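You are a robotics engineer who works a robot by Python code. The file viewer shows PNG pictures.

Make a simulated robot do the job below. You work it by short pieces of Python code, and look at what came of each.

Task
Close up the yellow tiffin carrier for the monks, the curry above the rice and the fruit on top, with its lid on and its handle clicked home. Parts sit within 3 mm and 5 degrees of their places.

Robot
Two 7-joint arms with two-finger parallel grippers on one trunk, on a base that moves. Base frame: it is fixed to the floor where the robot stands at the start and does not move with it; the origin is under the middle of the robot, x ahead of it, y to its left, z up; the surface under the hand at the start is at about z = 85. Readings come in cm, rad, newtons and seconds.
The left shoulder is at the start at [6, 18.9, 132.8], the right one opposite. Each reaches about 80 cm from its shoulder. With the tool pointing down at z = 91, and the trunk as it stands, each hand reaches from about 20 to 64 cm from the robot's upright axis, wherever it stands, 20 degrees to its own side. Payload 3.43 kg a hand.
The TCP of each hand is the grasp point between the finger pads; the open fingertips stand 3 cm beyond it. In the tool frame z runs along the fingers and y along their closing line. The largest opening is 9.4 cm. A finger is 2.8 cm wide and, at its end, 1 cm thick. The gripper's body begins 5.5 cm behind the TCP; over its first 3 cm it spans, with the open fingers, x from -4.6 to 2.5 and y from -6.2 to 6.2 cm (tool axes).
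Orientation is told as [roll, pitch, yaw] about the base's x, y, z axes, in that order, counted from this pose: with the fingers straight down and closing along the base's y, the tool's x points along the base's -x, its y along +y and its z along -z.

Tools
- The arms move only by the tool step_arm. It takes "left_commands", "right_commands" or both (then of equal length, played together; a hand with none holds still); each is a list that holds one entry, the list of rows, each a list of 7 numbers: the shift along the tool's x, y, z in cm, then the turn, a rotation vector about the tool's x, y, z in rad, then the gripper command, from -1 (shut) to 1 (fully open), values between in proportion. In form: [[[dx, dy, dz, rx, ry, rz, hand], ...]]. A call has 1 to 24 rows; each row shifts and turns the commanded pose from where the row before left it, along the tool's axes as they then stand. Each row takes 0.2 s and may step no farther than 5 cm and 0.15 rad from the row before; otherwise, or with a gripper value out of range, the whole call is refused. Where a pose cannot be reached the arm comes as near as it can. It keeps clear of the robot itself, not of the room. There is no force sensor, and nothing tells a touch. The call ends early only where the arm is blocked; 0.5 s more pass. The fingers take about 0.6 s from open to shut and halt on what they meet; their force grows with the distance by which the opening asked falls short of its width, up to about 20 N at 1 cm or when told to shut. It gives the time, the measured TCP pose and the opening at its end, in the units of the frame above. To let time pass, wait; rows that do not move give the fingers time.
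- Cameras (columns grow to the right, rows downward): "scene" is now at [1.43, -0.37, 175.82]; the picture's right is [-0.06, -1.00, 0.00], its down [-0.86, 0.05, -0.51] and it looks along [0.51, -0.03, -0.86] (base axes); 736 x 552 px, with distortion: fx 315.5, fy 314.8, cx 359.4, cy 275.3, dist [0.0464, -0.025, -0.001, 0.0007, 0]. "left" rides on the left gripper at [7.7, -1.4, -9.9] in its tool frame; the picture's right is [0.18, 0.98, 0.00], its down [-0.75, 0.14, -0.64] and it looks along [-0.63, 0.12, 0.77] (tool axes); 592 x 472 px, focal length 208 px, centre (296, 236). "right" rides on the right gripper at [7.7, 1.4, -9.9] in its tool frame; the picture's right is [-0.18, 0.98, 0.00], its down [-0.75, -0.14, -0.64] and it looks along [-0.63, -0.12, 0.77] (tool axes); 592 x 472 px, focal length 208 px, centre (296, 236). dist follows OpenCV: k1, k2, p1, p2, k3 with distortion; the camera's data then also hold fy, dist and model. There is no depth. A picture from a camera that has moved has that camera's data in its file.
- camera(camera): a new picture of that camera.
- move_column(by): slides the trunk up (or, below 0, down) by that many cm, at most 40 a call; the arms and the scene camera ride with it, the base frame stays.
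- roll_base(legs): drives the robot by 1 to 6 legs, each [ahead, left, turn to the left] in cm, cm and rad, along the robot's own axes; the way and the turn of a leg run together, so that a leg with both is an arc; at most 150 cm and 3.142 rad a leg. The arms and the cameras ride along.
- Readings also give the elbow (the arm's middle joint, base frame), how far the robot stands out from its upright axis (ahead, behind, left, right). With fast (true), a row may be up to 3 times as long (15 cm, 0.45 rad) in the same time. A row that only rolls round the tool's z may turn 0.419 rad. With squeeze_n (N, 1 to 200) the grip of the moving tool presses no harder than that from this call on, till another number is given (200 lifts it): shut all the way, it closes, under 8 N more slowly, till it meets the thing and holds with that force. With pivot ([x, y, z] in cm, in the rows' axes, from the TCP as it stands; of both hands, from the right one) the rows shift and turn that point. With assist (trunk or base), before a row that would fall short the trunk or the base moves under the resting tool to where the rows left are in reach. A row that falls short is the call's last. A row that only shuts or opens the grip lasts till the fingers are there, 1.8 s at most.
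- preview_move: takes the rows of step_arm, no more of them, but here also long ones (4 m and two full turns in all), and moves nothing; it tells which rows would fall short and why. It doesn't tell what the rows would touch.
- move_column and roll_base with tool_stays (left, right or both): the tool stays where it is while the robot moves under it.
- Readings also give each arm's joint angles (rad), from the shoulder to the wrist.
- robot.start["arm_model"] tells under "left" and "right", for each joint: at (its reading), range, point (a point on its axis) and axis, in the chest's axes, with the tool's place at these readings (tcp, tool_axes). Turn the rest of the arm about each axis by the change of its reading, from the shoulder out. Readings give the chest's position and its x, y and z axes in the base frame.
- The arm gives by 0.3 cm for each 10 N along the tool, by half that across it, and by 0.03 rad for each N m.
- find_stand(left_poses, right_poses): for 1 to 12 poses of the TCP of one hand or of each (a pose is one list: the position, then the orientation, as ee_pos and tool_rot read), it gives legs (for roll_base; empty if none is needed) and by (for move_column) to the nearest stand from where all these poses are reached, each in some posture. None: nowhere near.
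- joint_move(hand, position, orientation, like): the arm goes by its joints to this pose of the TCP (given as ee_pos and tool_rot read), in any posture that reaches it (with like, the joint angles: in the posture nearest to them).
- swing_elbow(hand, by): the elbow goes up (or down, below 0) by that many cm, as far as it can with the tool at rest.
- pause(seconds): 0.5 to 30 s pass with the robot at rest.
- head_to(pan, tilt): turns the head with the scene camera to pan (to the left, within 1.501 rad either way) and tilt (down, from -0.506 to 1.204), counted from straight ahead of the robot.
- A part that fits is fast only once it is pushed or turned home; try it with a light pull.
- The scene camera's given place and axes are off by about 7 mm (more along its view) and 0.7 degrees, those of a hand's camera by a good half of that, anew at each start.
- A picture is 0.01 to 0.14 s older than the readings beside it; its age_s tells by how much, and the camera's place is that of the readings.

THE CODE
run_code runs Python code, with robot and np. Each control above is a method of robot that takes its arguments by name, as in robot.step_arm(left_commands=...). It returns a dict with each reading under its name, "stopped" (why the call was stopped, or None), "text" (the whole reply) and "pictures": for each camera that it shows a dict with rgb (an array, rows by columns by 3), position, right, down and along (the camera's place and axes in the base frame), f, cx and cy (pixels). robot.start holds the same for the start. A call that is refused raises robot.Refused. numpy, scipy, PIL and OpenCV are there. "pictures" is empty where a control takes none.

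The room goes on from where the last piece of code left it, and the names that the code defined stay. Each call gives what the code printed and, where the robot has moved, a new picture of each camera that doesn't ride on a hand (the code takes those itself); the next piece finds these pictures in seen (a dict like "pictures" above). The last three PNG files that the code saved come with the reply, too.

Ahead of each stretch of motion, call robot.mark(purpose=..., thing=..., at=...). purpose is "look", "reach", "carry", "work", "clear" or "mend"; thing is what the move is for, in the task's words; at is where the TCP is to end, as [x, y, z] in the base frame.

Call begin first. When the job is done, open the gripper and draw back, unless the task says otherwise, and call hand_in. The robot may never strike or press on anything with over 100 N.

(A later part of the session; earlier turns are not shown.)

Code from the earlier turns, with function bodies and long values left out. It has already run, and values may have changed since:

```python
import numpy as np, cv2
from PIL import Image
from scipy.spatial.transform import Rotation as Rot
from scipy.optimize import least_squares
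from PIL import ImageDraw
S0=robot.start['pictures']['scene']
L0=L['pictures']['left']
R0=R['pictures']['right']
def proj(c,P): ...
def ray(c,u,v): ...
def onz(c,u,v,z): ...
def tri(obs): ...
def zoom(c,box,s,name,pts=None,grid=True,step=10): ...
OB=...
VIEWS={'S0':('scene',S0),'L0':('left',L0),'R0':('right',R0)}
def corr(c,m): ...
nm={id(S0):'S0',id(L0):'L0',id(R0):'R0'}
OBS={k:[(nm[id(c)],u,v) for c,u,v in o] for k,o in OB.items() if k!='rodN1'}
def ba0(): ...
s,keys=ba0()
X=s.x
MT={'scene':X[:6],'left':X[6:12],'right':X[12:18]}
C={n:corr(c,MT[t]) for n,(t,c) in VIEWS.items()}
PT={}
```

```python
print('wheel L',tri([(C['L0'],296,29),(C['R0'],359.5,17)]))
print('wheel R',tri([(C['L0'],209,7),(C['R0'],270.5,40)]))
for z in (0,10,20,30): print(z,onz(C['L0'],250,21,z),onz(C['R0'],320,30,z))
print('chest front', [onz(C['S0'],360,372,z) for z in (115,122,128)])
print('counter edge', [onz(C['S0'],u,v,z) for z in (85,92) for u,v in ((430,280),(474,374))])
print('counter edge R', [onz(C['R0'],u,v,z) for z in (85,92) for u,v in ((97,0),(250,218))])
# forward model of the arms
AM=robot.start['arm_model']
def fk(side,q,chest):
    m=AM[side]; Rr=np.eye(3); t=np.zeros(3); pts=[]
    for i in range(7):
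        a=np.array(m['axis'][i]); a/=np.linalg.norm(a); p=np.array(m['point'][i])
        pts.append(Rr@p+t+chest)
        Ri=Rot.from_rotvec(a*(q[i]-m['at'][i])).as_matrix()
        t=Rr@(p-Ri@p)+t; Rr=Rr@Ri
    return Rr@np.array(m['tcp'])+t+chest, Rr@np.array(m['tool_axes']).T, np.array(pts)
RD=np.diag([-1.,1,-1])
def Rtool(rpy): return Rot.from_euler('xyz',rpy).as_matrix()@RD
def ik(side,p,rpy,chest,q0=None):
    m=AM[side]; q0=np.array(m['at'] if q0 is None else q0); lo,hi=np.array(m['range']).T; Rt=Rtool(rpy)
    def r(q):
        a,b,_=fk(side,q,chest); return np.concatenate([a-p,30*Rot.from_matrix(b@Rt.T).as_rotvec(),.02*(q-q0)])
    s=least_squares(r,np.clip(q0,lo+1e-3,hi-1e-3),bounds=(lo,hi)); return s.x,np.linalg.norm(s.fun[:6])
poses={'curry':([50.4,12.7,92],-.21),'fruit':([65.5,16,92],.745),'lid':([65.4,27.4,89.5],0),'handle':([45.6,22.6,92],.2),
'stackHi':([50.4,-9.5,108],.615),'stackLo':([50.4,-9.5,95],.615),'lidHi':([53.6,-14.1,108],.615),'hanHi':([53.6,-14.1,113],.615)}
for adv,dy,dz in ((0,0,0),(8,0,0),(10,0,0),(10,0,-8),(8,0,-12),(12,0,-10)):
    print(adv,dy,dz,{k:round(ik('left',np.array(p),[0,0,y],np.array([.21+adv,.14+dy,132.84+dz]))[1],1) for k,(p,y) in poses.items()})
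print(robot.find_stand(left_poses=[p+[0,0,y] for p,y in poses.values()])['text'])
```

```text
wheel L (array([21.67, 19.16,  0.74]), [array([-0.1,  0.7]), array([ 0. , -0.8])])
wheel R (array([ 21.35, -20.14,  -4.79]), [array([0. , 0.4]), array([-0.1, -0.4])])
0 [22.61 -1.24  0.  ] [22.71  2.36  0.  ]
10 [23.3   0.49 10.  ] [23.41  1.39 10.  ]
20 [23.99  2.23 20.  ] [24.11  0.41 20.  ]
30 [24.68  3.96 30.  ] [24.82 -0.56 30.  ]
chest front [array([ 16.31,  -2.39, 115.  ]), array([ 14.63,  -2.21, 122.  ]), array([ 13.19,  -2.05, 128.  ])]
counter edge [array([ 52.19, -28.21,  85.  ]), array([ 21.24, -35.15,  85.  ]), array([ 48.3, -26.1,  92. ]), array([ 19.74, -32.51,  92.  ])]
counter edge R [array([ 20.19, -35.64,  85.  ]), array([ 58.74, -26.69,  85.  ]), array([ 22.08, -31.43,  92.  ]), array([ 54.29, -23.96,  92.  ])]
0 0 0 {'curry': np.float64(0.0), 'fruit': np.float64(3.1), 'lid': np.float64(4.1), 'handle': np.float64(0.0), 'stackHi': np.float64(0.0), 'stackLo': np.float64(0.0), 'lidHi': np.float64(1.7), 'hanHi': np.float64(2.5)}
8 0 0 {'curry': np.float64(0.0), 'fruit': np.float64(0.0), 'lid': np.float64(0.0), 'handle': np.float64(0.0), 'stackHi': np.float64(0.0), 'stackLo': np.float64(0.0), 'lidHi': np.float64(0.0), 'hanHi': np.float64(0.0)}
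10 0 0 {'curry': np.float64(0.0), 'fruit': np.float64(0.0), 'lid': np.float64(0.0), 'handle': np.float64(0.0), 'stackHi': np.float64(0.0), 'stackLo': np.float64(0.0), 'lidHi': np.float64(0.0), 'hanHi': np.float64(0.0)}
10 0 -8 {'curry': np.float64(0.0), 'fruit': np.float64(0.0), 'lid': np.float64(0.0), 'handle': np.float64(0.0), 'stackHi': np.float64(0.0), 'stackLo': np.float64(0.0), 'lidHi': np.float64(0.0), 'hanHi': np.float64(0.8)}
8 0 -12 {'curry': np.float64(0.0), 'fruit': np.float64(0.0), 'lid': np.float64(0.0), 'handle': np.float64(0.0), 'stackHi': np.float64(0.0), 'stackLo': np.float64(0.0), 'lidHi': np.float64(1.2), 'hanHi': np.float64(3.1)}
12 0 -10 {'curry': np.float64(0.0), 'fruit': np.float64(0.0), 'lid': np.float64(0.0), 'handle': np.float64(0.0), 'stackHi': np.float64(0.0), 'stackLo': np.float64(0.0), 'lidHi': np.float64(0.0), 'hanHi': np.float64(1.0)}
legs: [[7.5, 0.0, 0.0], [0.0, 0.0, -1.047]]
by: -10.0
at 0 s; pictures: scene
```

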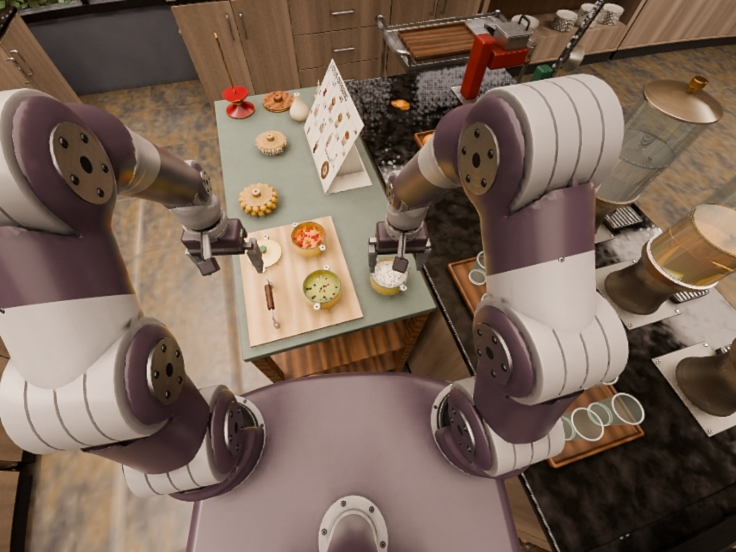

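```python
for k,(p,y) in poses.items():
    for adv in (0,7):
        print(k,adv,robot.find_stand(left_poses=[[p[0]-adv,p[1],p[2],0,0,y]])['text'].replace('\n',' | '))
for adv in (6,7,8):
  print(adv,robot.find_stand(left_poses=[[p[0]-adv,p[1],p[2],0,0,y] for p,y in poses.values()])['text'].replace('\n',' | '))
for adv,dy,dz in ((7,0,0),(7,0,-5),(7,0,-8)):
    for k,(p,y) in poses.items():
        q,e=ik('left',np.array(p),[0,0,y],np.array([.21+adv,.14+dy,132.84+dz])); print(adv,dz,k,q,round(e,2))
```

```text
curry 0 legs: [] | by: -10.0
curry 7 legs: [] | by: 0.0
fruit 0 legs: [[7.5, 0.0, 0.0], [0.0, 0.0, -1.047]] | by: 0.0
fruit 7 legs: [[7.5, -7.5, 0.0]] | by: -10.0
lid 0 legs: [[7.5, 0.0, 0.0], [0.0, 0.0, -1.047]] | by: -10.0
lid 7 legs: [[7.5, -7.5, 0.0]] | by: -20.0
handle 0 legs: [] | by: 0.0
handle 7 legs: [] | by: 0.0
stackHi 0 legs: [[0.0, 0.0, -0.262]] | by: 0.0
stackHi 7 legs: [[0.0, -7.5, 0.0]] | by: 0.0
stackLo 0 legs: [[7.5, -7.5, 0.0]] | by: 0.0
stackLo 7 legs: [[0.0, -7.5, 0.0]] | by: 0.0
lidHi 0 legs: [[0.0, 0.0, -0.524]] | by: 0.0
lidHi 7 legs: [[0.0, 0.0, -0.262]] | by: 0.0
hanHi 0 legs: [[7.5, -7.5, 0.0]] | by: 0.0
hanHi 7 legs: [[0.0, 0.0, -0.262]] | by: 0.0
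6 legs: [[0.0, 0.0, -0.524]] | by: -10.0
7 legs: [[0.0, 0.0, -0.524]] | by: -10.0
8 legs: [[0.0, 0.0, -0.524]] | by: -10.0
7 0 curry [-0.17  1.05  0.45  1.47  0.    0.17 -0.05] 0.0
7 0 fruit [-0.06  1.53  0.03  0.84  0.    0.74  0.8 ] 0.0
7 0 lid [ 0.16  1.68 -0.03  0.7   0.    0.79 -0.16] 0.0
7 0 handle [ 0.11  1.    0.48  1.67 -0.02 -0.01  0.11] 0.0
7 0 stackHi [-0.65  0.86  0.22  1.4   0.    0.66  1.26] 0.0
7 0 stackLo [-0.65  1.2   0.23  1.22  0.    0.5   1.26] 0.0
7 0 lidHi [-0.68  1.06  0.1   1.14  0.    0.85  1.3 ] 0.0
7 0 hanHi [-0.68  0.97  0.08  1.16  0.    0.93  1.3 ] 0.0
7 -5 curry [-0.17  0.89  0.45  1.58  0.    0.22 -0.05] 0.0
7 -5 fruit [-0.06  1.35  0.08  0.97  0.    0.74  0.8 ] 0.0
7 -5 lid [ 0.16  1.46  0.04  0.87  0.    0.76 -0.16] 0.0
7 -5 handle [0.11 0.78 0.57 1.72 0.   0.07 0.09] 0.0
7 -5 stackHi [-0.65  0.76  0.19  1.43  0.    0.76  1.26] 0.0
7 -5 stackLo [-0.65  1.05  0.24  1.31  0.    0.54  1.26] 0.0
7 -5 lidHi [-0.68  0.97  0.08  1.16  0.    0.93  1.3 ] 0.0
7 -5 hanHi [-0.68  1.   -0.22  1.38  0.    0.96  1.3 ] 0.87
7 -8 curry [-0.17  0.8   0.45  1.63  0.    0.26 -0.05] 0.0
7 -8 fruit [-0.06  1.26  0.09  1.02  0.    0.76  0.8 ] 0.0
7 -8 lid [ 0.16  1.36  0.07  0.95  0.    0.77 -0.16] 0.0
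7 -8 handle [0.11 0.69 0.56 1.78 0.   0.12 0.09] 0.0
7 -8 stackHi [-0.65  0.71  0.17  1.44  0.    0.82  1.26] 0.0
7 -8 stackLo [-0.65  0.97  0.24  1.35  0.    0.58  1.26] 0.0
7 -8 lidHi [-0.68  1.05 -0.21  1.34  0.    0.96  1.3 ] 0.25
7 -8 hanHi [-0.68  0.93 -0.22  1.42  0.    0.96  1.3 ] 1.88
at 0 s; pictures: scene
```

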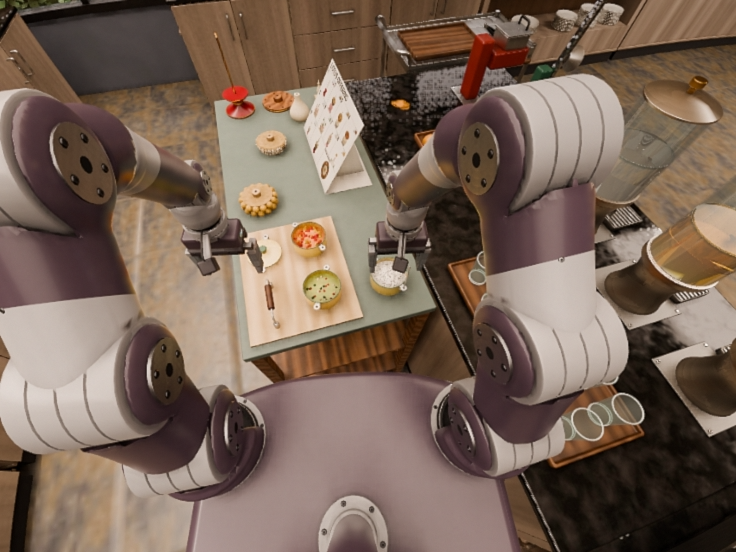

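```python
robot.mark(purpose="reach",thing="curry bowl",at=[46.6,19.9,120.9])
r=robot.roll_base(legs=[[7.5,-3,0]]); print(r['text'])
STATE={}
def snap(tag,cams=('left','right','scene')):
    for t in cams:
        q=robot.camera(camera=t); n=t[0].upper()+str(tag)
        VIEWS[n]=(t,q['pictures'][t]); STATE[n]={k:v for k,v in q.items() if k not in('pictures','text')}
        Image.fromarray(q['pictures'][t]['rgb']).save('/tmp/'+n+'.png')
    return q
def cam(n): t,c=VIEWS[n]; return corr(c,MT[t])
def big(n,name,s=2): 
    a=VIEWS[n][1]['rgb']; Image.fromarray(a).resize((a.shape[1]*s,a.shape[0]*s),Image.BICUBIC).save(name)
q=snap(1); print(q['text'])
big('L1','a.png'); big('R1','b.png')
```

```text
time_s: 1.7
left_ee_pos: [46.79, 19.85, 120.88]
left_tool_rot: [0.001, 0.004, 0.001]
left_grip_width: 9.4
left_joint angles: [0.119, 0.197, 0.297, 1.983, 0.0, 0.663, -0.119]
left_elbow: [27.11, 17.56, 160.78]
right_ee_pos: [47.39, -14.49, 117.8]
right_tool_rot: [-0.001, 0.004, 0.003]
right_grip_width: 9.39
right_joint angles: [-0.215, 0.309, 0.284, 1.969, 0.0, 0.581, 0.215]
right_elbow: [29.98, -18.35, 159.15]
trunk travel left (down, up): [-90.0, 9.0]
robot x, y, heading: [7.51, -3.27, 0.002]
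stands out: [44.8, 25.2, 29.0, 26.7]
chest position: [8.02, -2.92, 132.8]
chest axes: [[1.0, 0.0018, -0.0031], [-0.0018, 1.0, 0.0003], [0.0031, -0.0003, 1.0]]
head pan, tilt: [-0.059, 1.03]
taken
at 2 s; pictures: scene, S1.png, a.png, b.png
```

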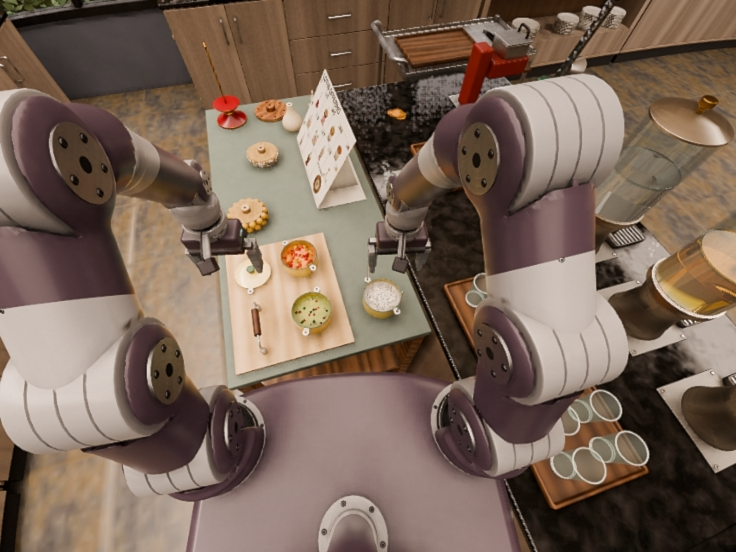

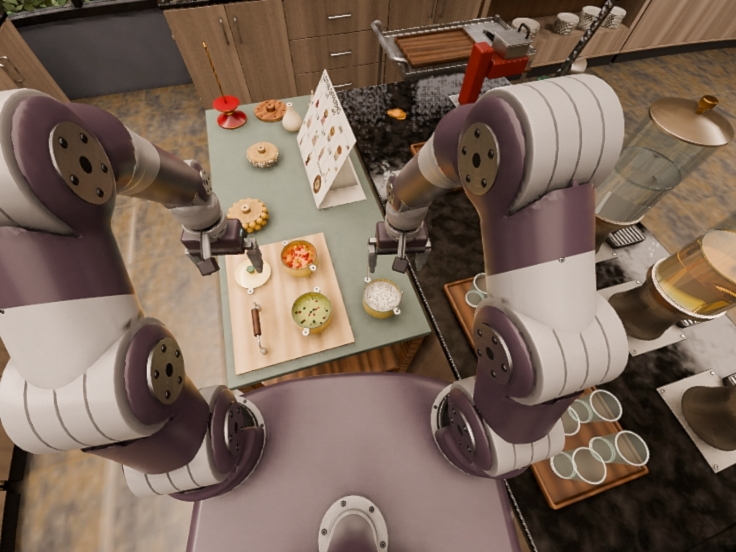

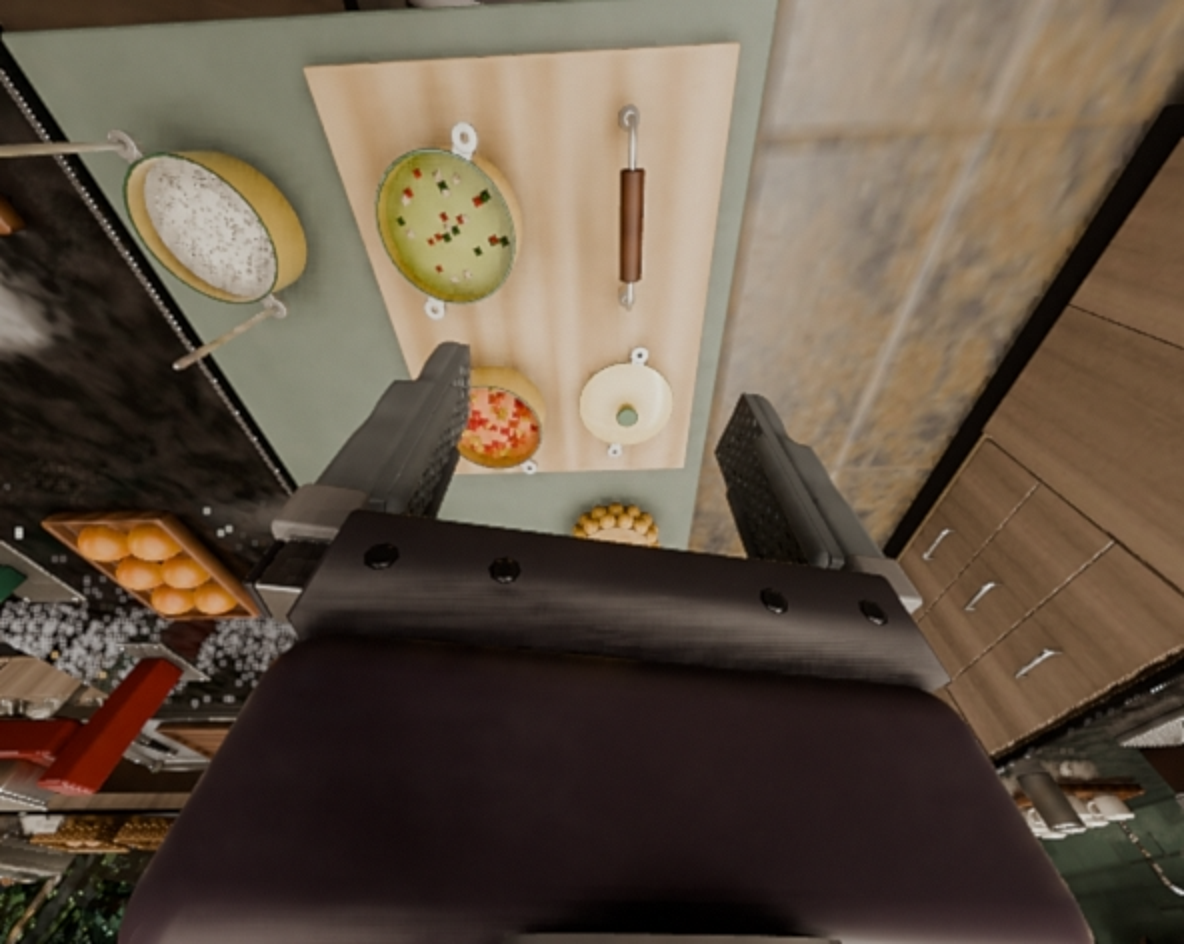

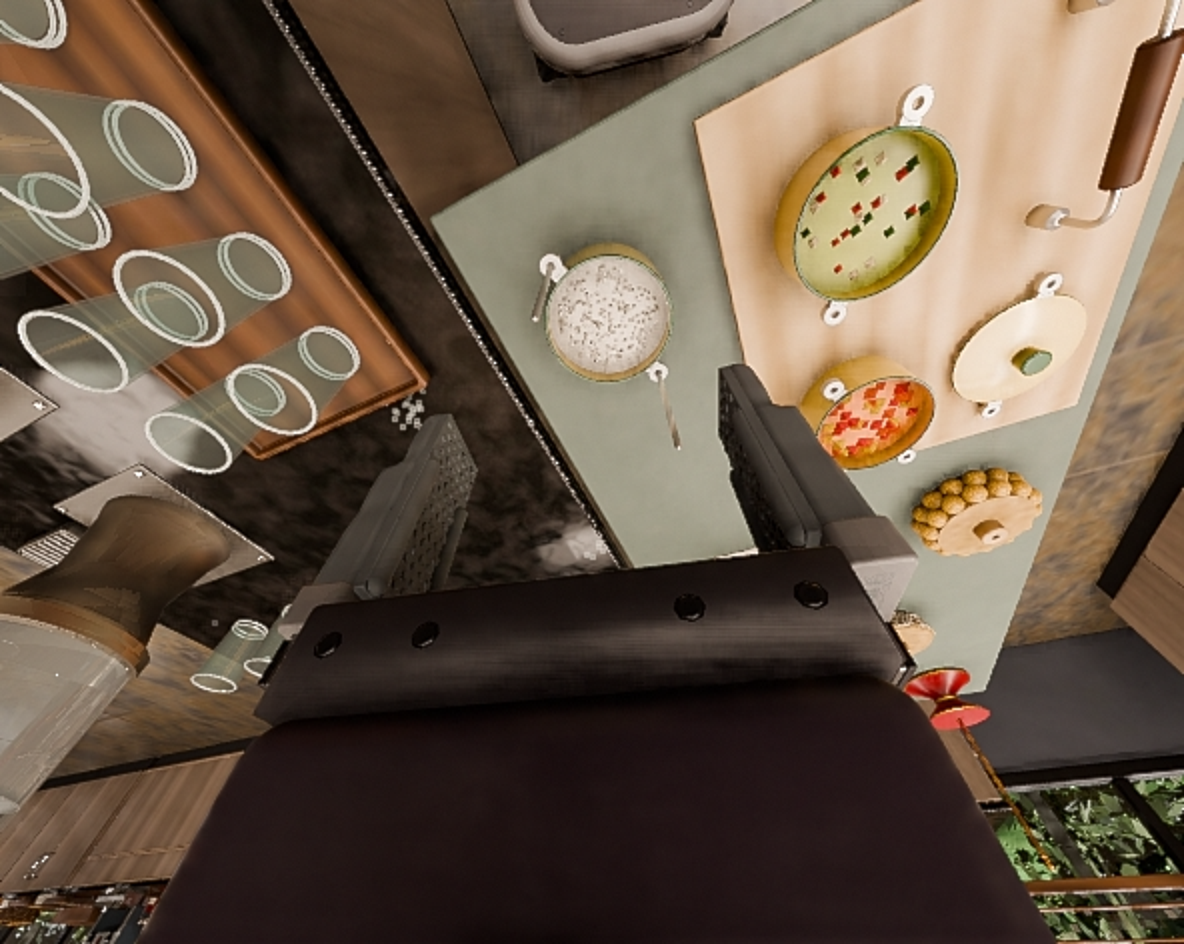

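```python
def snap(tag,cams=('left','right','scene')):
    for t in cams:
        q=robot.camera(camera=t); n=t[0].upper()+str(tag)
        VIEWS[n]=(t,q['pictures'][t]); STATE[n]={k:v for k,v in q.items() if k not in('pictures','text')}
    return q
def patch(n,u,v,h=12,s=12):
    a=VIEWS[n][1]['rgb']; N=2*h*s
    M=np.array([[1/s,0,u-h+.5/s],[0,1/s,v-h+.5/s]])
    return cv2.warpAffine(np.ascontiguousarray(a),M,(N,N),flags=cv2.INTER_CUBIC|cv2.WARP_INVERSE_MAP)
def montage(items,name,h=12,s=10,cols=6):
    N=2*h*s; rows=(len(items)+cols-1)//cols
    im=Image.new('RGB',(cols*N,rows*N)); d=ImageDraw.Draw(im)
    for i,(lab,n,u,v) in enumerate(items):
        X,Y=(i%cols)*N,(i//cols)*N
        im.paste(Image.fromarray(patch(n,u,v,h,s)),(X,Y))
        c=N/2
        for a,b in (((c-s*2.5,c),(c-s*.8,c)),((c+s*.8,c),(c+s*2.5,c)),((c,c-s*2.5),(c,c-s*.8)),((c,c+s*.8),(c,c+s*2.5))):
            d.line([(X+a[0],Y+a[1]),(X+b[0],Y+b[1])],fill=(0,0,255))
        d.rectangle([X,Y,X+N,Y+12],fill=(0,0,0)); d.text((X+2,Y),f'{lab} {n} {u:.1f},{v:.1f}',fill=(255,255,0))
        d.rectangle([X,Y,X+N,Y+N],outline=(0,0,0))
    im.save(name)
def hole(n,u,v,rad=3.0):
    # centroid of the dark spot inside a white ear (blue channel)
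    s=8;h=int(np.ceil(rad))+2
    for it in range(4):
        p=patch(n,u,v,h,s)[...,2].astype(float); g=(np.arange(2*h*s)+.5)/s-h; xx,yy=np.meshgrid(g,g)
        m=xx**2+yy**2<rad**2; hi=np.percentile(p[m],85); lo=p[m].min()
        w=np.clip((hi-p)/(hi-lo)-.3,0,.4)*m
        u+= (w*xx).sum()/w.sum(); v+=(w*yy).sum()/w.sum()
    return u,v
PT['fruN']=np.array([64.01,7.1,90.]); PT['rodN1']=np.array([47.8,-18.2,102]); PT['hanF']=np.array([52.5,24.3,87.06])
def pred(keys,views):
    it=[]
    for n in views:
        for k in keys:
            u,v=proj(cam(n),PT[k])[0]; H,W=VIEWS[n][1]['rgb'].shape[:2]
            if 0<u<W and 0<v<H: it.append((k,n,u,v))
    return it
montage(pred(['curN','curF','fruN','fruF','lidN','lidF','knob','rodN0','rodN1','rodF0','rodF1','hanN'],['L1','R1','S1']),'a.png')
```

```text
at 2 s; pictures: a.png
```

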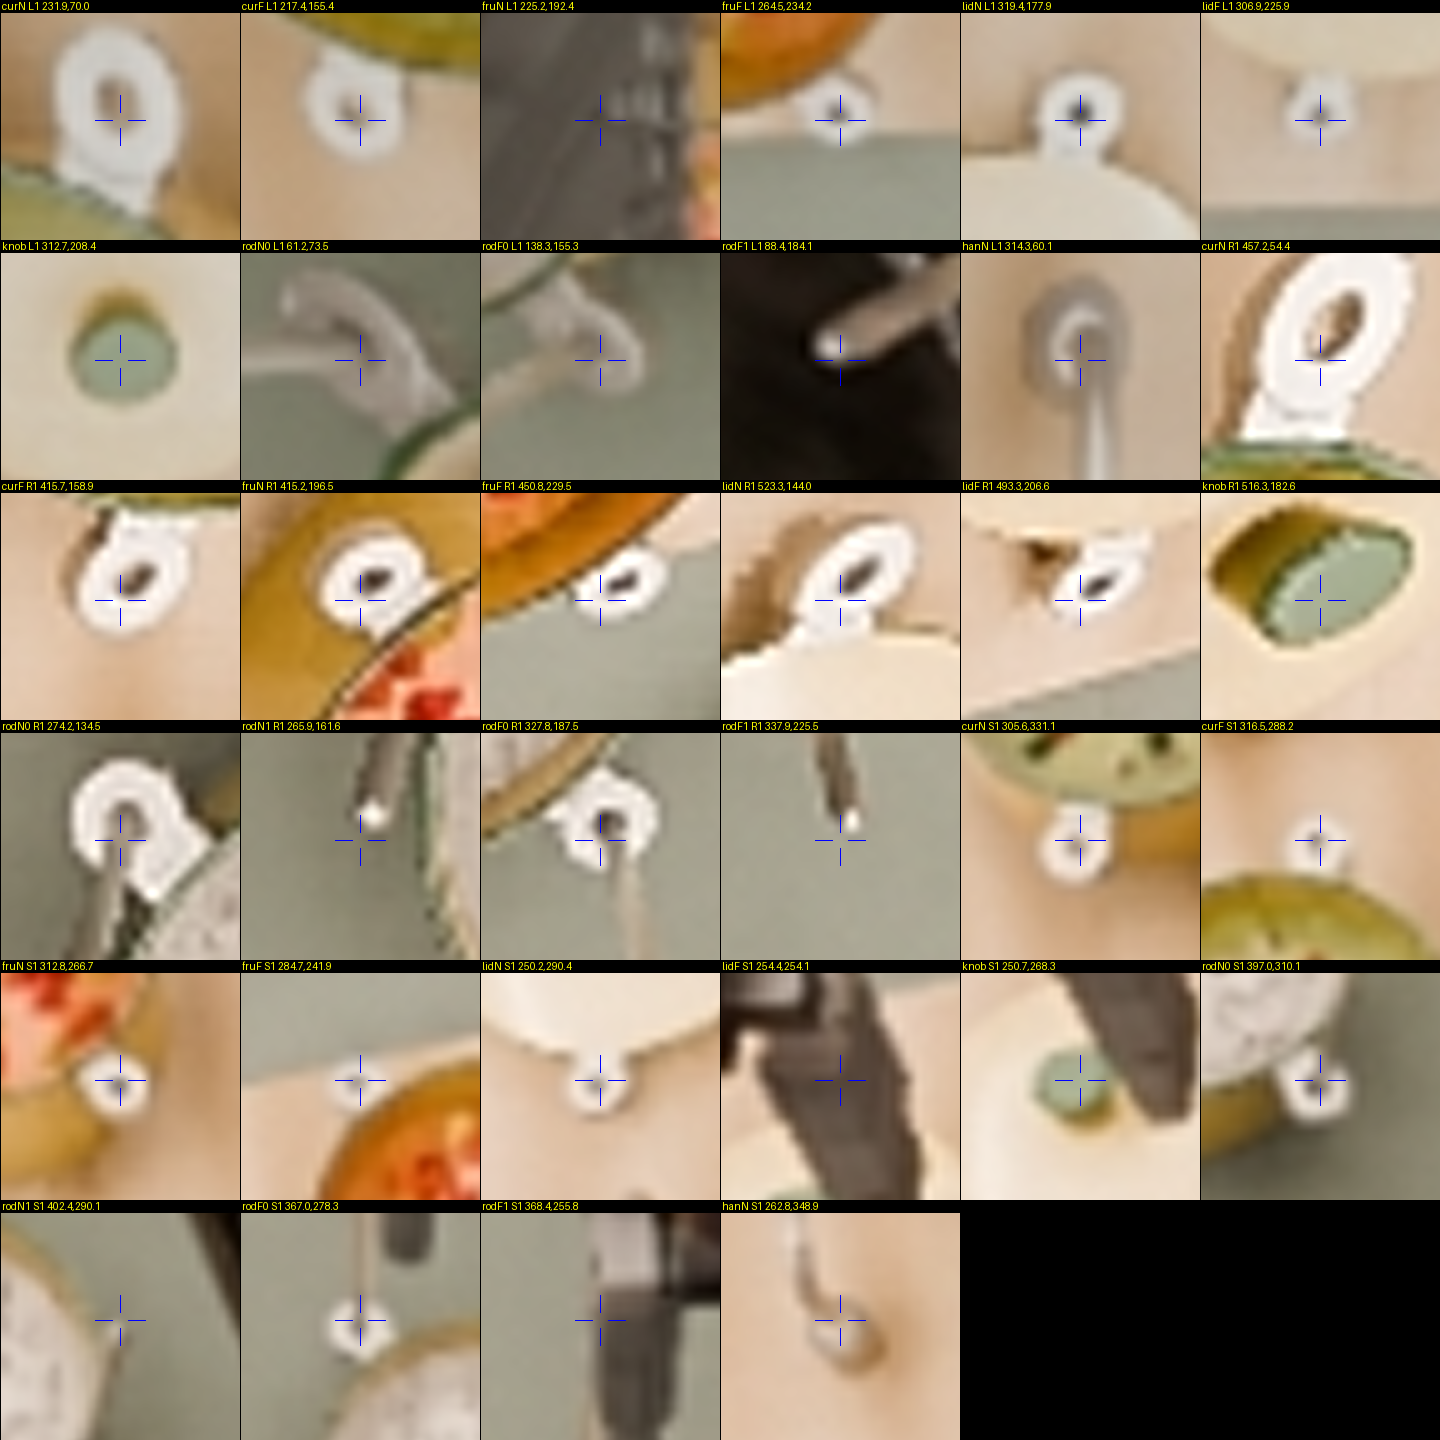

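```python
for n in ('L1','R1','S1'): print(n,VIEWS[n][1]['position'],VIEWS[n][1]['along'],VIEWS[n][1]['age_s'],STATE[n]['time_s'])
def setobs(k,n,u,v):
    OBS.setdefault(k,[]); OBS[k]=[o for o in OBS[k] if o[0]!=n]+[(n,float(u),float(v))]
def addhole(k,n,du=0,dv=0,rad=3):
    u,v=proj(cam(n),PT[k])[0]; setobs(k,n,*hole(n,u+du,v+dv,rad))
def addoff(k,n,du,dv):
    u,v=proj(cam(n),PT[k])[0]; setobs(k,n,u+du,v+dv)
for k,n,du,dv,rad in [('curN','L1',-.3,-1.5,4),('curF','L1',-.4,-1,3),('fruF','L1',0,-.7,2),('lidN','L1',0,-.7,3),('lidF','L1',0,-.5,2),
  ('curN','R1',1.6,-3.2,4.5),('curF','R1',1.6,-2,3),('fruN','R1',1.5,-2,3),('fruF','R1',2,-1.7,2.2),('lidN','R1',2,-2.5,3),('lidF','R1',2,-1.5,2.2),
  ('curN','S1',-.3,.8,2),('curF','S1',-.3,.3,2),('fruN','S1',-.3,.5,2),('fruF','S1',-.3,.3,2),('lidN','S1',0,.3,2)]: addhole(k,n,du,dv,rad)
for k,n,du,dv in [('knob','L1',.3,-.2),('knob','R1',1.8,-1.5),('knob','S1',-.5,.3),('rodN0','L1',-.9,-1.0),('rodF0','L1',-.5,-.8),('rodF1','L1',-1,-1.3),
  ('rodN0','R1',.6,-2.3),('rodF0','R1',1,-1.8),('rodN1','R1',1.3,-2.6),('rodF1','R1',1,-2),('rodN0','S1',-.4,.6),('rodF0','S1',-.2,.6)]: addoff(k,n,du,dv)
setobs('rodN1','R0',261.8,215); setobs('fruN','S0',322.0,246.9); setobs('rodN1','S0',409.5,267.0)
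for k in ('g1','g2','r1','r2'):
    for n in ('L1','R1','S1'):
        u,v=proj(cam(n),PT[k])[0]; du,dv={'L1':(-.3,-1),'R1':(1.5,-2.3),'S1':(-.3,.4)}[n]
        setobs(k,n,*hole(n,u+du,v+dv,2.5))
VD={}; EP0=np.zeros(3); SIG={}
def cam(n,MT_=None,VD_=None,E=None):
    t,c=VIEWS[n]; o=corr(c,(MT if MT_ is None else MT_)[t]+(VD if VD_ is None else VD_).get(n,0))
    if n[1:]=='0':
        E=EP0 if E is None else E; Rz=Rot.from_rotvec([0,0,E[2]]).as_matrix()
        o['position']=Rz@o['position']+[E[0],E[1],0]
        for a in('right','down','along'): o[a]=Rz@o[a]
    return o
EXTRA=[]
def ba(show=True):
    global EP0
    keys=[k for k in OBS if len(OBS[k])>1]; vs=sorted({o[0] for k in keys for o in OBS[k]})
    for k in keys:
        if k not in PT: PT[k]=tri([(cam(n),u,v) for n,u,v in OBS[k]])[0]
    X0=np.concatenate([MT['scene'],MT['left'],MT['right'],EP0]+[VD.get(n,np.zeros(6)) for n in vs]+[PT[k] for k in keys])
    o=21+6*len(vs)
    byv={n:[(i,u,v,SIG.get((k,n),SIG.get(k,.3))) for i,k in enumerate(keys) for m,u,v in OBS[k] if m==n] for n in vs}
    byv={n:np.array(a) for n,a in byv.items()}
    def un(X): return {'scene':X[:6],'left':X[6:12],'right':X[12:18]},{n:X[21+6*i:27+6*i] for i,n in enumerate(vs)},X[18:21],X[o:].reshape(-1,3)
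    def res(X):
        M,V,E,P=un(X)
        r=[X[0:3]/.5,X[3:6]/.008,X[6:9]/.3,X[9:12]/.005,X[12:15]/.3,X[15:18]/.005,E/[.3,.3,.005]]
        for n in vs:
            r+= [V[n][:3]/.03,V[n][3:]/.001]; a=byv[n]
            r.append(((proj(cam(n,M,V,E),P[a[:,0].astype(int)])-a[:,1:3])/a[:,3:4]).ravel())
        D=dict(zip(keys,P))
        for f in EXTRA: r.append(np.atleast_1d(f(D,M)))
        return np.concatenate(r)
    s=least_squares(res,X0,loss='soft_l1',f_scale=2.5,x_scale='jac',max_nfev=40)
    M,V,E,P=un(s.x); MT.update(M); VD.update(V); EP0=E; PT.update(dict(zip(keys,P)))
    sd=np.sqrt(np.diag(np.linalg.inv(s.jac.T@s.jac)))
    for i,(k,m) in enumerate(M.items()): print(k,m[:3],np.degrees(m[3:]),'sd',sd[6*i:6*i+3],np.degrees(sd[6*i+3:6*i+6]))
    print('epoch',E,'cost',round(s.cost,1))
    if show:
        for i,k in enumerate(keys):
            if show is True or k in show: print(k,PT[k],sd[o+3*i:o+3*i+3],' '.join('%s(%.1f,%.1f)'%(n,*(proj(cam(n),PT[k])[0]-[u,v])) for n,u,v in OBS[k]))
SIG.update({'hanN':.8,'brdNR':.6,'brdNL':.6,'brdFL':.6,('rodN1','S0'):1.5,'rodN0':.4,'rodF0':.4})
ba()
for a,b in (('curN','curF'),('fruN','fruF'),('lidN','lidF'),('rodN0','rodF0'),('rodN1','rodF1')):
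    d=PT[b]-PT[a]; print(a,(PT[a]+PT[b])/2,np.linalg.norm(d[:2]).round(2),np.degrees(np.arctan2(d[1],d[0])).round(1),d[2].round(2))
zoom(VIEWS['R1'][1],(380,35,490,170),9,'a.png'); zoom(VIEWS['L1'][1],(180,55,270,165),10,'b.png')
```

```text
Traceback (most recent call last):
  File "code10", line 2, in <module>
    for n in ('L1','R1','S1'): print(n,VIEWS[n][1]['position'],VIEWS[n][1]['along'],VIEWS[n][1]['age_s'],STATE[n]['time_s'])
                                                                                                         ~~~~~~~~^^^^^^^^^^
KeyError: 'time_s'
at 2 s; pictures: none, as the robot has not moved
```

```python
for n in ('L1','R1','S1'): print(n,VIEWS[n][1]['position'],VIEWS[n][1]['along'],VIEWS[n][1]['age_s'])
LAST=r
def setobs(k,n,u,v):
    OBS.setdefault(k,[]); OBS[k]=[o for o in OBS[k] if o[0]!=n]+[(n,float(u),float(v))]
def addhole(k,n,du=0,dv=0,rad=3):
    u,v=proj(cam(n),PT[k])[0]; setobs(k,n,*hole(n,u+du,v+dv,rad))
def addoff(k,n,du,dv):
    u,v=proj(cam(n),PT[k])[0]; setobs(k,n,u+du,v+dv)
for k,n,du,dv,rad in [('curN','L1',-.3,-1.5,4),('curF','L1',-.4,-1,3),('fruF','L1',0,-.7,2),('lidN','L1',0,-.7,3),('lidF','L1',0,-.5,2),
  ('curN','R1',1.6,-3.2,4.5),('curF','R1',1.6,-2,3),('fruN','R1',1.5,-2,3),('fruF','R1',2,-1.7,2.2),('lidN','R1',2,-2.5,3),('lidF','R1',2,-1.5,2.2),
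  ('curN','S1',-.3,.8,2),('curF','S1',-.3,.3,2),('fruN','S1',-.3,.5,2),('fruF','S1',-.3,.3,2),('lidN','S1',0,.3,2)]: addhole(k,n,du,dv,rad)
for k,n,du,dv in [('knob','L1',.3,-.2),('knob','R1',1.8,-1.5),('knob','S1',-.5,.3),('rodN0','L1',-.9,-1.0),('rodF0','L1',-.5,-.8),('rodF1','L1',-1,-1.3),
  ('rodN0','R1',.6,-2.3),('rodF0','R1',1,-1.8),('rodN1','R1',1.3,-2.6),('rodF1','R1',1,-2),('rodN0','S1',-.4,.6),('rodF0','S1',-.2,.6)]: addoff(k,n,du,dv)
setobs('rodN1','R0',261.8,215); setobs('fruN','S0',322.0,246.9); setobs('rodN1','S0',409.5,267.0)
for k in ('g1','g2','r1','r2'):
    for n in ('L1','R1','S1'):
        u,v=proj(cam(n),PT[k])[0]; du,dv={'L1':(-.3,-1),'R1':(1.5,-2.3),'S1':(-.3,.4)}[n]
        setobs(k,n,*hole(n,u+du,v+dv,2.5))
VD={}; EP0=np.zeros(3); SIG={}
def cam(n,MT_=None,VD_=None,E=None):
    t,c=VIEWS[n]; o=corr(c,(MT if MT_ is None else MT_)[t]+(VD if VD_ is None else VD_).get(n,0))
    if n[1:]=='0':
        E=EP0 if E is None else E; Rz=Rot.from_rotvec([0,0,E[2]]).as_matrix()
        o['position']=Rz@o['position']+[E[0],E[1],0]
        for a in('right','down','along'): o[a]=Rz@o[a]
    return o
EXTRA=[]
def ba(show=True):
    global EP0
    keys=[k for k in OBS if len(OBS[k])>1]; vs=sorted({o[0] for k in keys for o in OBS[k]})
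    for k in keys:
        if k not in PT: PT[k]=tri([(cam(n),u,v) for n,u,v in OBS[k]])[0]
    X0=np.concatenate([MT['scene'],MT['left'],MT['right'],EP0]+[VD.get(n,np.zeros(6)) for n in vs]+[PT[k] for k in keys])
    o=21+6*len(vs)
    byv={n:[(i,u,v,SIG.get((k,n),SIG.get(k,.3))) for i,k in enumerate(keys) for m,u,v in OBS[k] if m==n] for n in vs}
    byv={n:np.array(a) for n,a in byv.items()}
    def un(X): return {'scene':X[:6],'left':X[6:12],'right':X[12:18]},{n:X[21+6*i:27+6*i] for i,n in enumerate(vs)},X[18:21],X[o:].reshape(-1,3)
    def res(X):
        M,V,E,P=un(X)
        r=[X[0:3]/.5,X[3:6]/.008,X[6:9]/.3,X[9:12]/.005,X[12:15]/.3,X[15:18]/.005,E/[.3,.3,.005]]
        for n in vs:
            r+= [V[n][:3]/.03,V[n][3:]/.001]; a=byv[n]
            r.append(((proj(cam(n,M,V,E),P[a[:,0].astype(int)])-a[:,1:3])/a[:,3:4]).ravel())
        D=dict(zip(keys,P))
        for f in EXTRA: r.append(np.atleast_1d(f(D,M)))
        return np.concatenate(r)
    s=least_squares(res,X0,loss='soft_l1',f_scale=2.5,x_scale='jac',max_nfev=40)
    M,V,E,P=un(s.x); MT.update(M); VD.update(V); EP0=E; PT.update(dict(zip(keys,P)))
    sd=np.sqrt(np.diag(np.linalg.inv(s.jac.T@s.jac)))
    for i,(k,m) in enumerate(M.items()): print(k,m[:3],np.degrees(m[3:]),'sd',sd[6*i:6*i+3],np.degrees(sd[6*i+3:6*i+6]))
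    print('epoch',E,'cost',round(s.cost,1))
    if show:
        for i,k in enumerate(keys):
            if show is True or k in show: print(k,PT[k],sd[o+3*i:o+3*i+3],' '.join('%s(%.1f,%.1f)'%(n,*(proj(cam(n),PT[k])[0]-[u,v])) for n,u,v in OBS[k]))
SIG.update({'hanN':.8,'brdNR':.6,'brdNL':.6,'brdFL':.6,('rodN1','S0'):1.5,'rodN0':.4,'rodF0':.4})
ba()
def pairs(*ps):
  for a,b in ps:
    d=PT[b]-PT[a]; print(a,(PT[a]+PT[b])/2,np.linalg.norm(d[:2]).round(2),np.degrees(np.arctan2(d[1],d[0])).round(1),d[2].round(2))
pairs(('curN','curF'),('fruN','fruF'),('lidN','lidF'),('rodN0','rodF0'),('rodN1','rodF1'))
zoom(VIEWS['R1'][1],(380,35,490,170),9,'a.png'); zoom(VIEWS['L1'][1],(180,55,270,165),10,'b.png')
```

```text
L1 [ 39.18  18.34 130.87] [ 0.63  0.12 -0.77] 0.036
R1 [ 39.77 -13.07 127.6 ] [ 0.63 -0.12 -0.77] 0.04
S1 [  9.3   -3.44 175.82] [ 0.51 -0.03 -0.86] 0.023
scene [ 0.43 -0.26  0.14] [-0.37  0.49 -0.27] sd [0.37 0.37 0.43] [0.24 0.24 0.21]
left [0.03 0.27 0.03] [-0.34 -0.19 -0.08] sd [0.25 0.25 0.22] [0.22 0.22 0.19]
right [ 0.03 -0.38 -0.09] [0.14 0.17 0.  ] sd [0.24 0.25 0.22] [0.21 0.22 0.19]
epoch [-0.22  0.05  0.  ] cost 25.9
lidF [72.24 27.53 86.21] [0.45 0.37 0.55] S0(0.1,-0.0) L0(0.1,0.1) R0(0.1,0.0) L1(0.0,-0.1) R1(-0.1,-0.1)
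lidN [58.26 27.35 86.17] [0.35 0.35 0.53] L0(0.0,-0.1) R0(-0.1,-0.1) L1(0.1,-0.2) R1(0.1,0.2) S1(0.0,-0.2)
knob [65.05 27.3  88.65] [0.39 0.35 0.51] S0(-0.5,0.2) L0(-0.1,0.2) R0(-0.1,0.2) L1(-0.1,-0.2) R1(-0.0,-0.1) S1(0.1,-0.1)
fruF [73.73 16.66 90.36] [0.44 0.31 0.49] S0(-0.0,0.2) L0(-0.1,0.1) L1(0.1,-0.0) R1(-0.0,0.1) S1(-0.0,0.1)
curF [55.8   5.9  90.16] [0.32 0.26 0.46] S0(0.1,-0.1) L0(-0.2,0.4) R0(0.2,-0.0) L1(0.2,-0.2) R1(-0.1,0.0) S1(0.1,0.2)
curN [42.06  8.83 90.14] [0.27 0.26 0.44] S0(-0.0,-0.0) L0(-0.0,-0.1) R0(0.1,0.0) L1(0.1,0.1) R1(-0.1,-0.1) S1(0.0,-0.1)
hanN [38.54 21.22 87.18] [0.28 0.33 0.53] S0(-0.1,-0.9) L0(0.1,-0.1) R0(-0.2,-0.3)
g1 [50.19  9.67 88.78] [0.29 0.26 0.46] S0(0.1,-0.0) L0(-0.0,-0.1) R0(-0.2,-0.1) L1(0.1,0.1) R1(0.2,-0.0) S1(0.1,-0.1)
g2 [49.02  2.93 88.82] [0.29 0.25 0.46] S0(0.1,0.1) L0(-0.0,-0.0) R0(0.0,-0.0) L1(0.0,0.1) R1(0.0,-0.1) S1(0.0,-0.2)
r1 [52.37  6.07 88.81] [0.3  0.26 0.46] S0(0.3,-0.1) L0(-0.0,0.2) R0(0.0,0.0) L1(0.0,0.0) R1(0.0,0.1) S1(-0.2,0.9)
r2 [46.72  3.75 88.79] [0.28 0.25 0.46] S0(0.1,-0.1) L0(-0.1,-0.4) R0(-0.0,-0.2) L1(-0.1,0.4) R1(0.1,0.0) S1(-0.1,-0.0)
rodN0 [ 47.58 -18.09  89.17] [0.29 0.31 0.48] S0(-0.1,0.0) L0(0.2,0.1) R0(0.0,0.0) L1(-0.1,-0.4) R1(0.0,0.2) S1(0.2,-0.1)
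rodF0 [59.1  -9.9  89.04] [0.34 0.28 0.48] L0(0.1,-0.0) R0(0.1,-0.1) L1(-0.0,-0.1) R1(-0.1,0.1) S1(-0.1,-0.1)
rodF1 [ 58.98  -9.92 101.94] [0.32 0.26 0.37] L0(-0.0,-0.0) R0(0.0,-0.2) L1(-0.0,0.1) R1(0.0,0.1)
brdNR [40.43 -4.98 84.54] [0.28 0.28 0.53] S0(-0.0,-0.5) L0(0.1,-0.3) R0(-0.1,0.0)
brdNL [32.72 28.69 84.78] [0.28 0.36 0.55] S0(-0.8,0.1) L0(-0.4,0.0) R0(-0.0,-0.1)
brdFL [73.91 38.01 85.25] [0.59 0.53 0.67] L0(0.0,-0.2) R0(0.0,0.2)
fruN [63.55  7.12 90.24] [0.39 0.28 0.51] R1(0.0,-0.0) S1(-0.1,-0.1) S0(0.1,0.1)
rodN1 [ 47.6  -18.07 101.89] [0.28 0.29 0.43] R1(-0.2,-0.0) R0(0.2,-0.0) S0(-0.4,-1.7)
curN [48.93  7.37 90.15] 14.05 -12.0 0.02
fruN [68.64 11.89 90.3 ] 13.95 43.2 0.12
lidN [65.25 27.44 86.19] 13.98 0.7 0.04
rodN0 [ 53.34 -14.    89.1 ] 14.14 35.4 -0.13
rodN1 [ 53.29 -14.   101.92] 13.99 35.6 0.05
at 2 s; pictures: a.png, b.png
```

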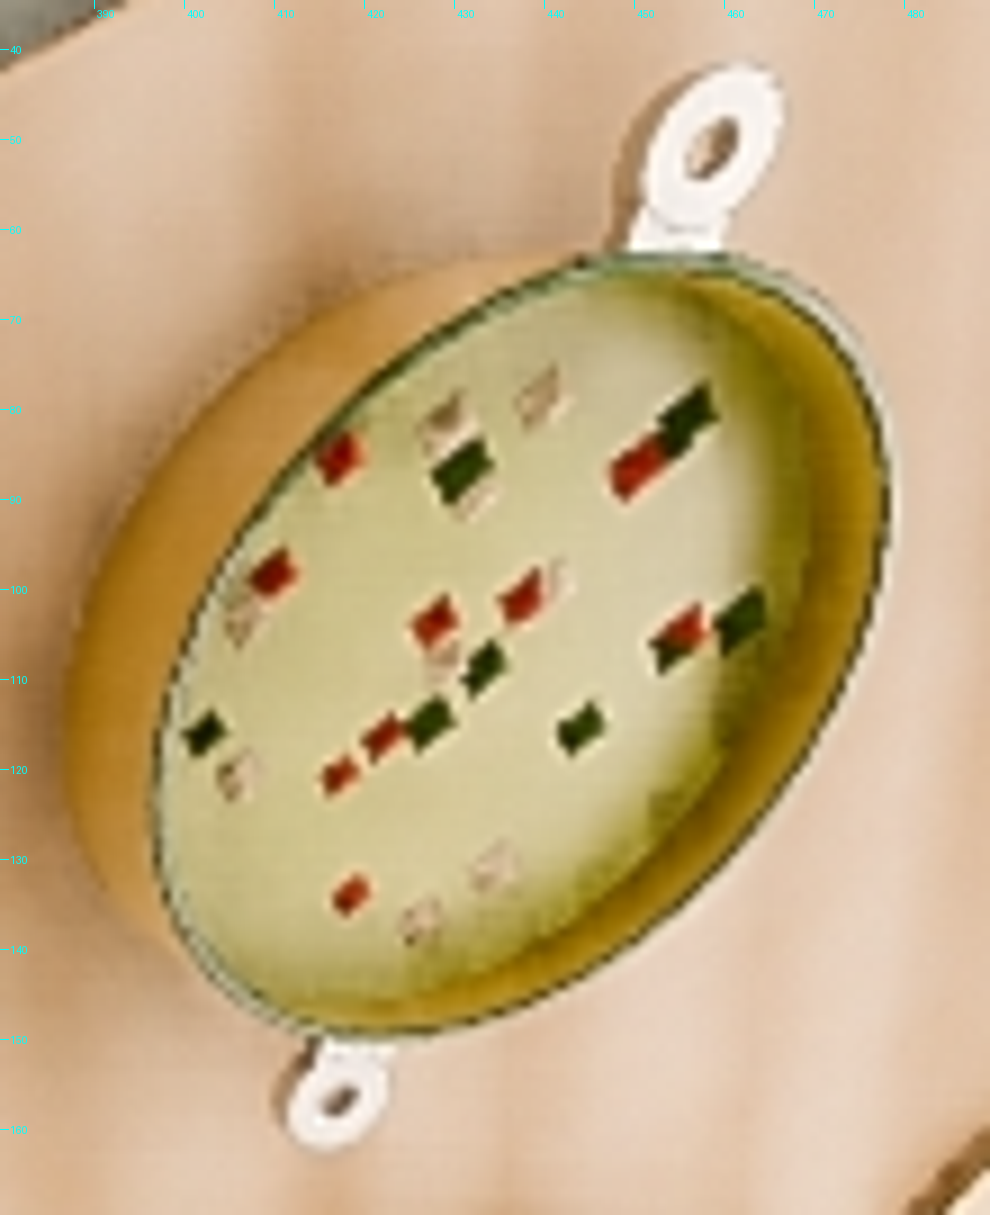

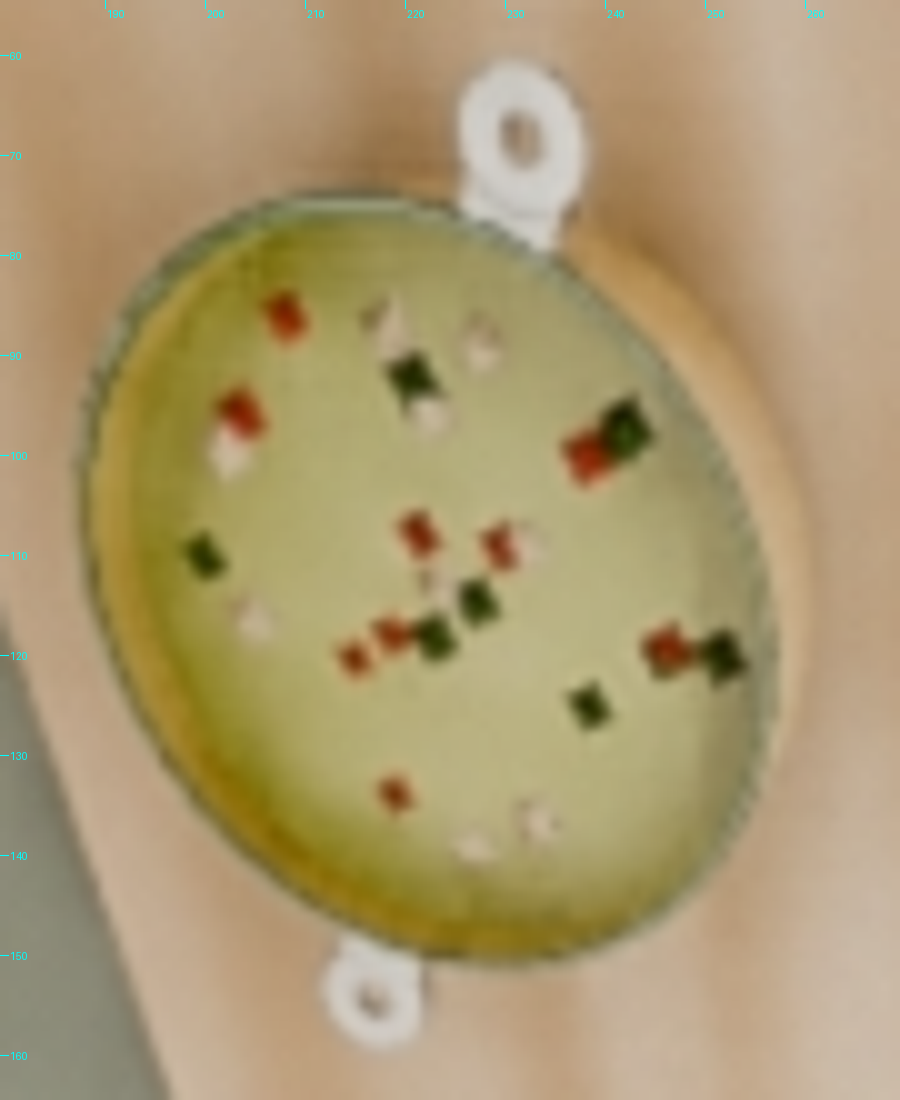

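```python
def Z(pts,x0,y0,s): return [(x0+X/s-.5,y0+Y/s-.5) for X,Y in pts]
def fitcirc(obs,c0,r0):
    def rs(x):
        o=[]
        for n,pts in obs:
            c=cam(n)
            for u,v in pts: o.append(np.linalg.norm((onz(c,u,v,x[2])-x[:3])[:2])-x[3])
        return o
    s=least_squares(rs,list(c0)+[r0]); return s.x,np.std(s.fun)
def geo(D,M):
    o=[]
    for a,b in (('curN','curF'),('fruN','fruF'),('lidN','lidF'),('rodN0','rodF0'),('rodN1','rodF1')):
        d=D[b]-D[a]; o+=[d[2]/.03,(np.linalg.norm(d[:2])-14)/.1]
    o+=list((D['rodN0']-D['rodN1'])[:2]/.02)+list((D['rodF0']-D['rodF1'])[:2]/.02)
    o+=[(D['curN'][2]-D['fruN'][2])/.05]
    return np.array(o)
EXTRA=[geo]; ba(False)
pairs(('curN','curF'),('fruN','fruF'),('lidN','lidF'),('rodN0','rodF0'),('rodN1','rodF1'))
rimR=Z([(690,262),(800,308),(868,400),(886,500),(858,650),(790,780),(690,895),(560,985),(400,1030),(260,995),(185,920),(160,810),(190,650),(270,505),(380,385),(500,300)],380,35,9)
rimL=Z([(340,200),(450,215),(570,268),(680,380),(750,520),(772,680),(745,830),(660,925),(520,958),(370,925),(230,830),(140,700),(90,550),(95,400),(150,290),(240,218)],180,55,10)
x,e=fitcirc([('R1',rimR),('L1',rimL)],[49,7.4,90.3],5.5); print('rim',x,e, 'food',PT['g1'],PT['r2'],'board',PT['brdNR'],PT['brdNL'],PT['brdFL'])
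def circ(c,r,z,n=60):
    a=np.linspace(0,2*np.pi,n,endpoint=False); return np.stack([c[0]+r*np.cos(a),c[1]+r*np.sin(a),np.full(n,z)],1)
pts=np.vstack([circ(x,x[3],x[2]),circ(x,5.35,x[2]-1.6),circ(x,5.5,x[2]-5)])
zoom(VIEWS['R1'][1],(380,35,490,170),9,'a.png',proj(cam('R1'),pts))
def toolpose(r,side): return np.array(r[side+'_ee_pos']),Rtool(r[side+'_tool_rot'])
p,Rm=toolpose(LAST,'left')
tp=np.array([[sx,sy*yy,zz] for sx in(-1.4,1.4) for sy in(-1,1) for yy in(4.7,5.7) for zz in (3,)])
zoom(VIEWS['L1'][1],(140,160,260,280),9,'b.png',proj(cam('L1'),p+tp@Rm.T))
zoom(VIEWS['L1'][1],(345,185,465,305),9,'c.png',proj(cam('L1'),p+tp@Rm.T))
```

```text
scene [ 0.41 -0.3   0.26] [-0.43  0.5  -0.28] sd [0.36 0.37 0.3 ] [0.22 0.22 0.2 ]
left [-0.02  0.25  0.02] [-0.26 -0.17 -0.1 ] sd [0.22 0.24 0.21] [0.15 0.2  0.18]
right [ 0.07 -0.37 -0.14] [ 0.23  0.1  -0.02] sd [0.22 0.25 0.21] [0.14 0.17 0.17]
epoch [-0.2   0.04  0.  ] cost 29.3
curN [48.83  7.34 90.23] 14.02 -12.0 -0.0
fruN [68.56 11.87 90.26] 13.99 43.0 0.01
lidN [65.14 27.38 86.2 ] 13.98 0.8 -0.0
rodN0 [ 53.21 -13.98  89.21] 14.03 35.6 -0.01
rodN1 [ 53.21 -13.98 101.97] 14.01 35.6 -0.0
rim [48.8   7.38 90.33  5.72] 0.07017478955503884 food [50.09  9.64 88.84] [46.62  3.73 88.87] board [40.35 -4.98 84.64] [32.66 28.6  84.9 ] [73.79 37.95 85.23]
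at 2 s; pictures: a.png, b.png, c.png
```

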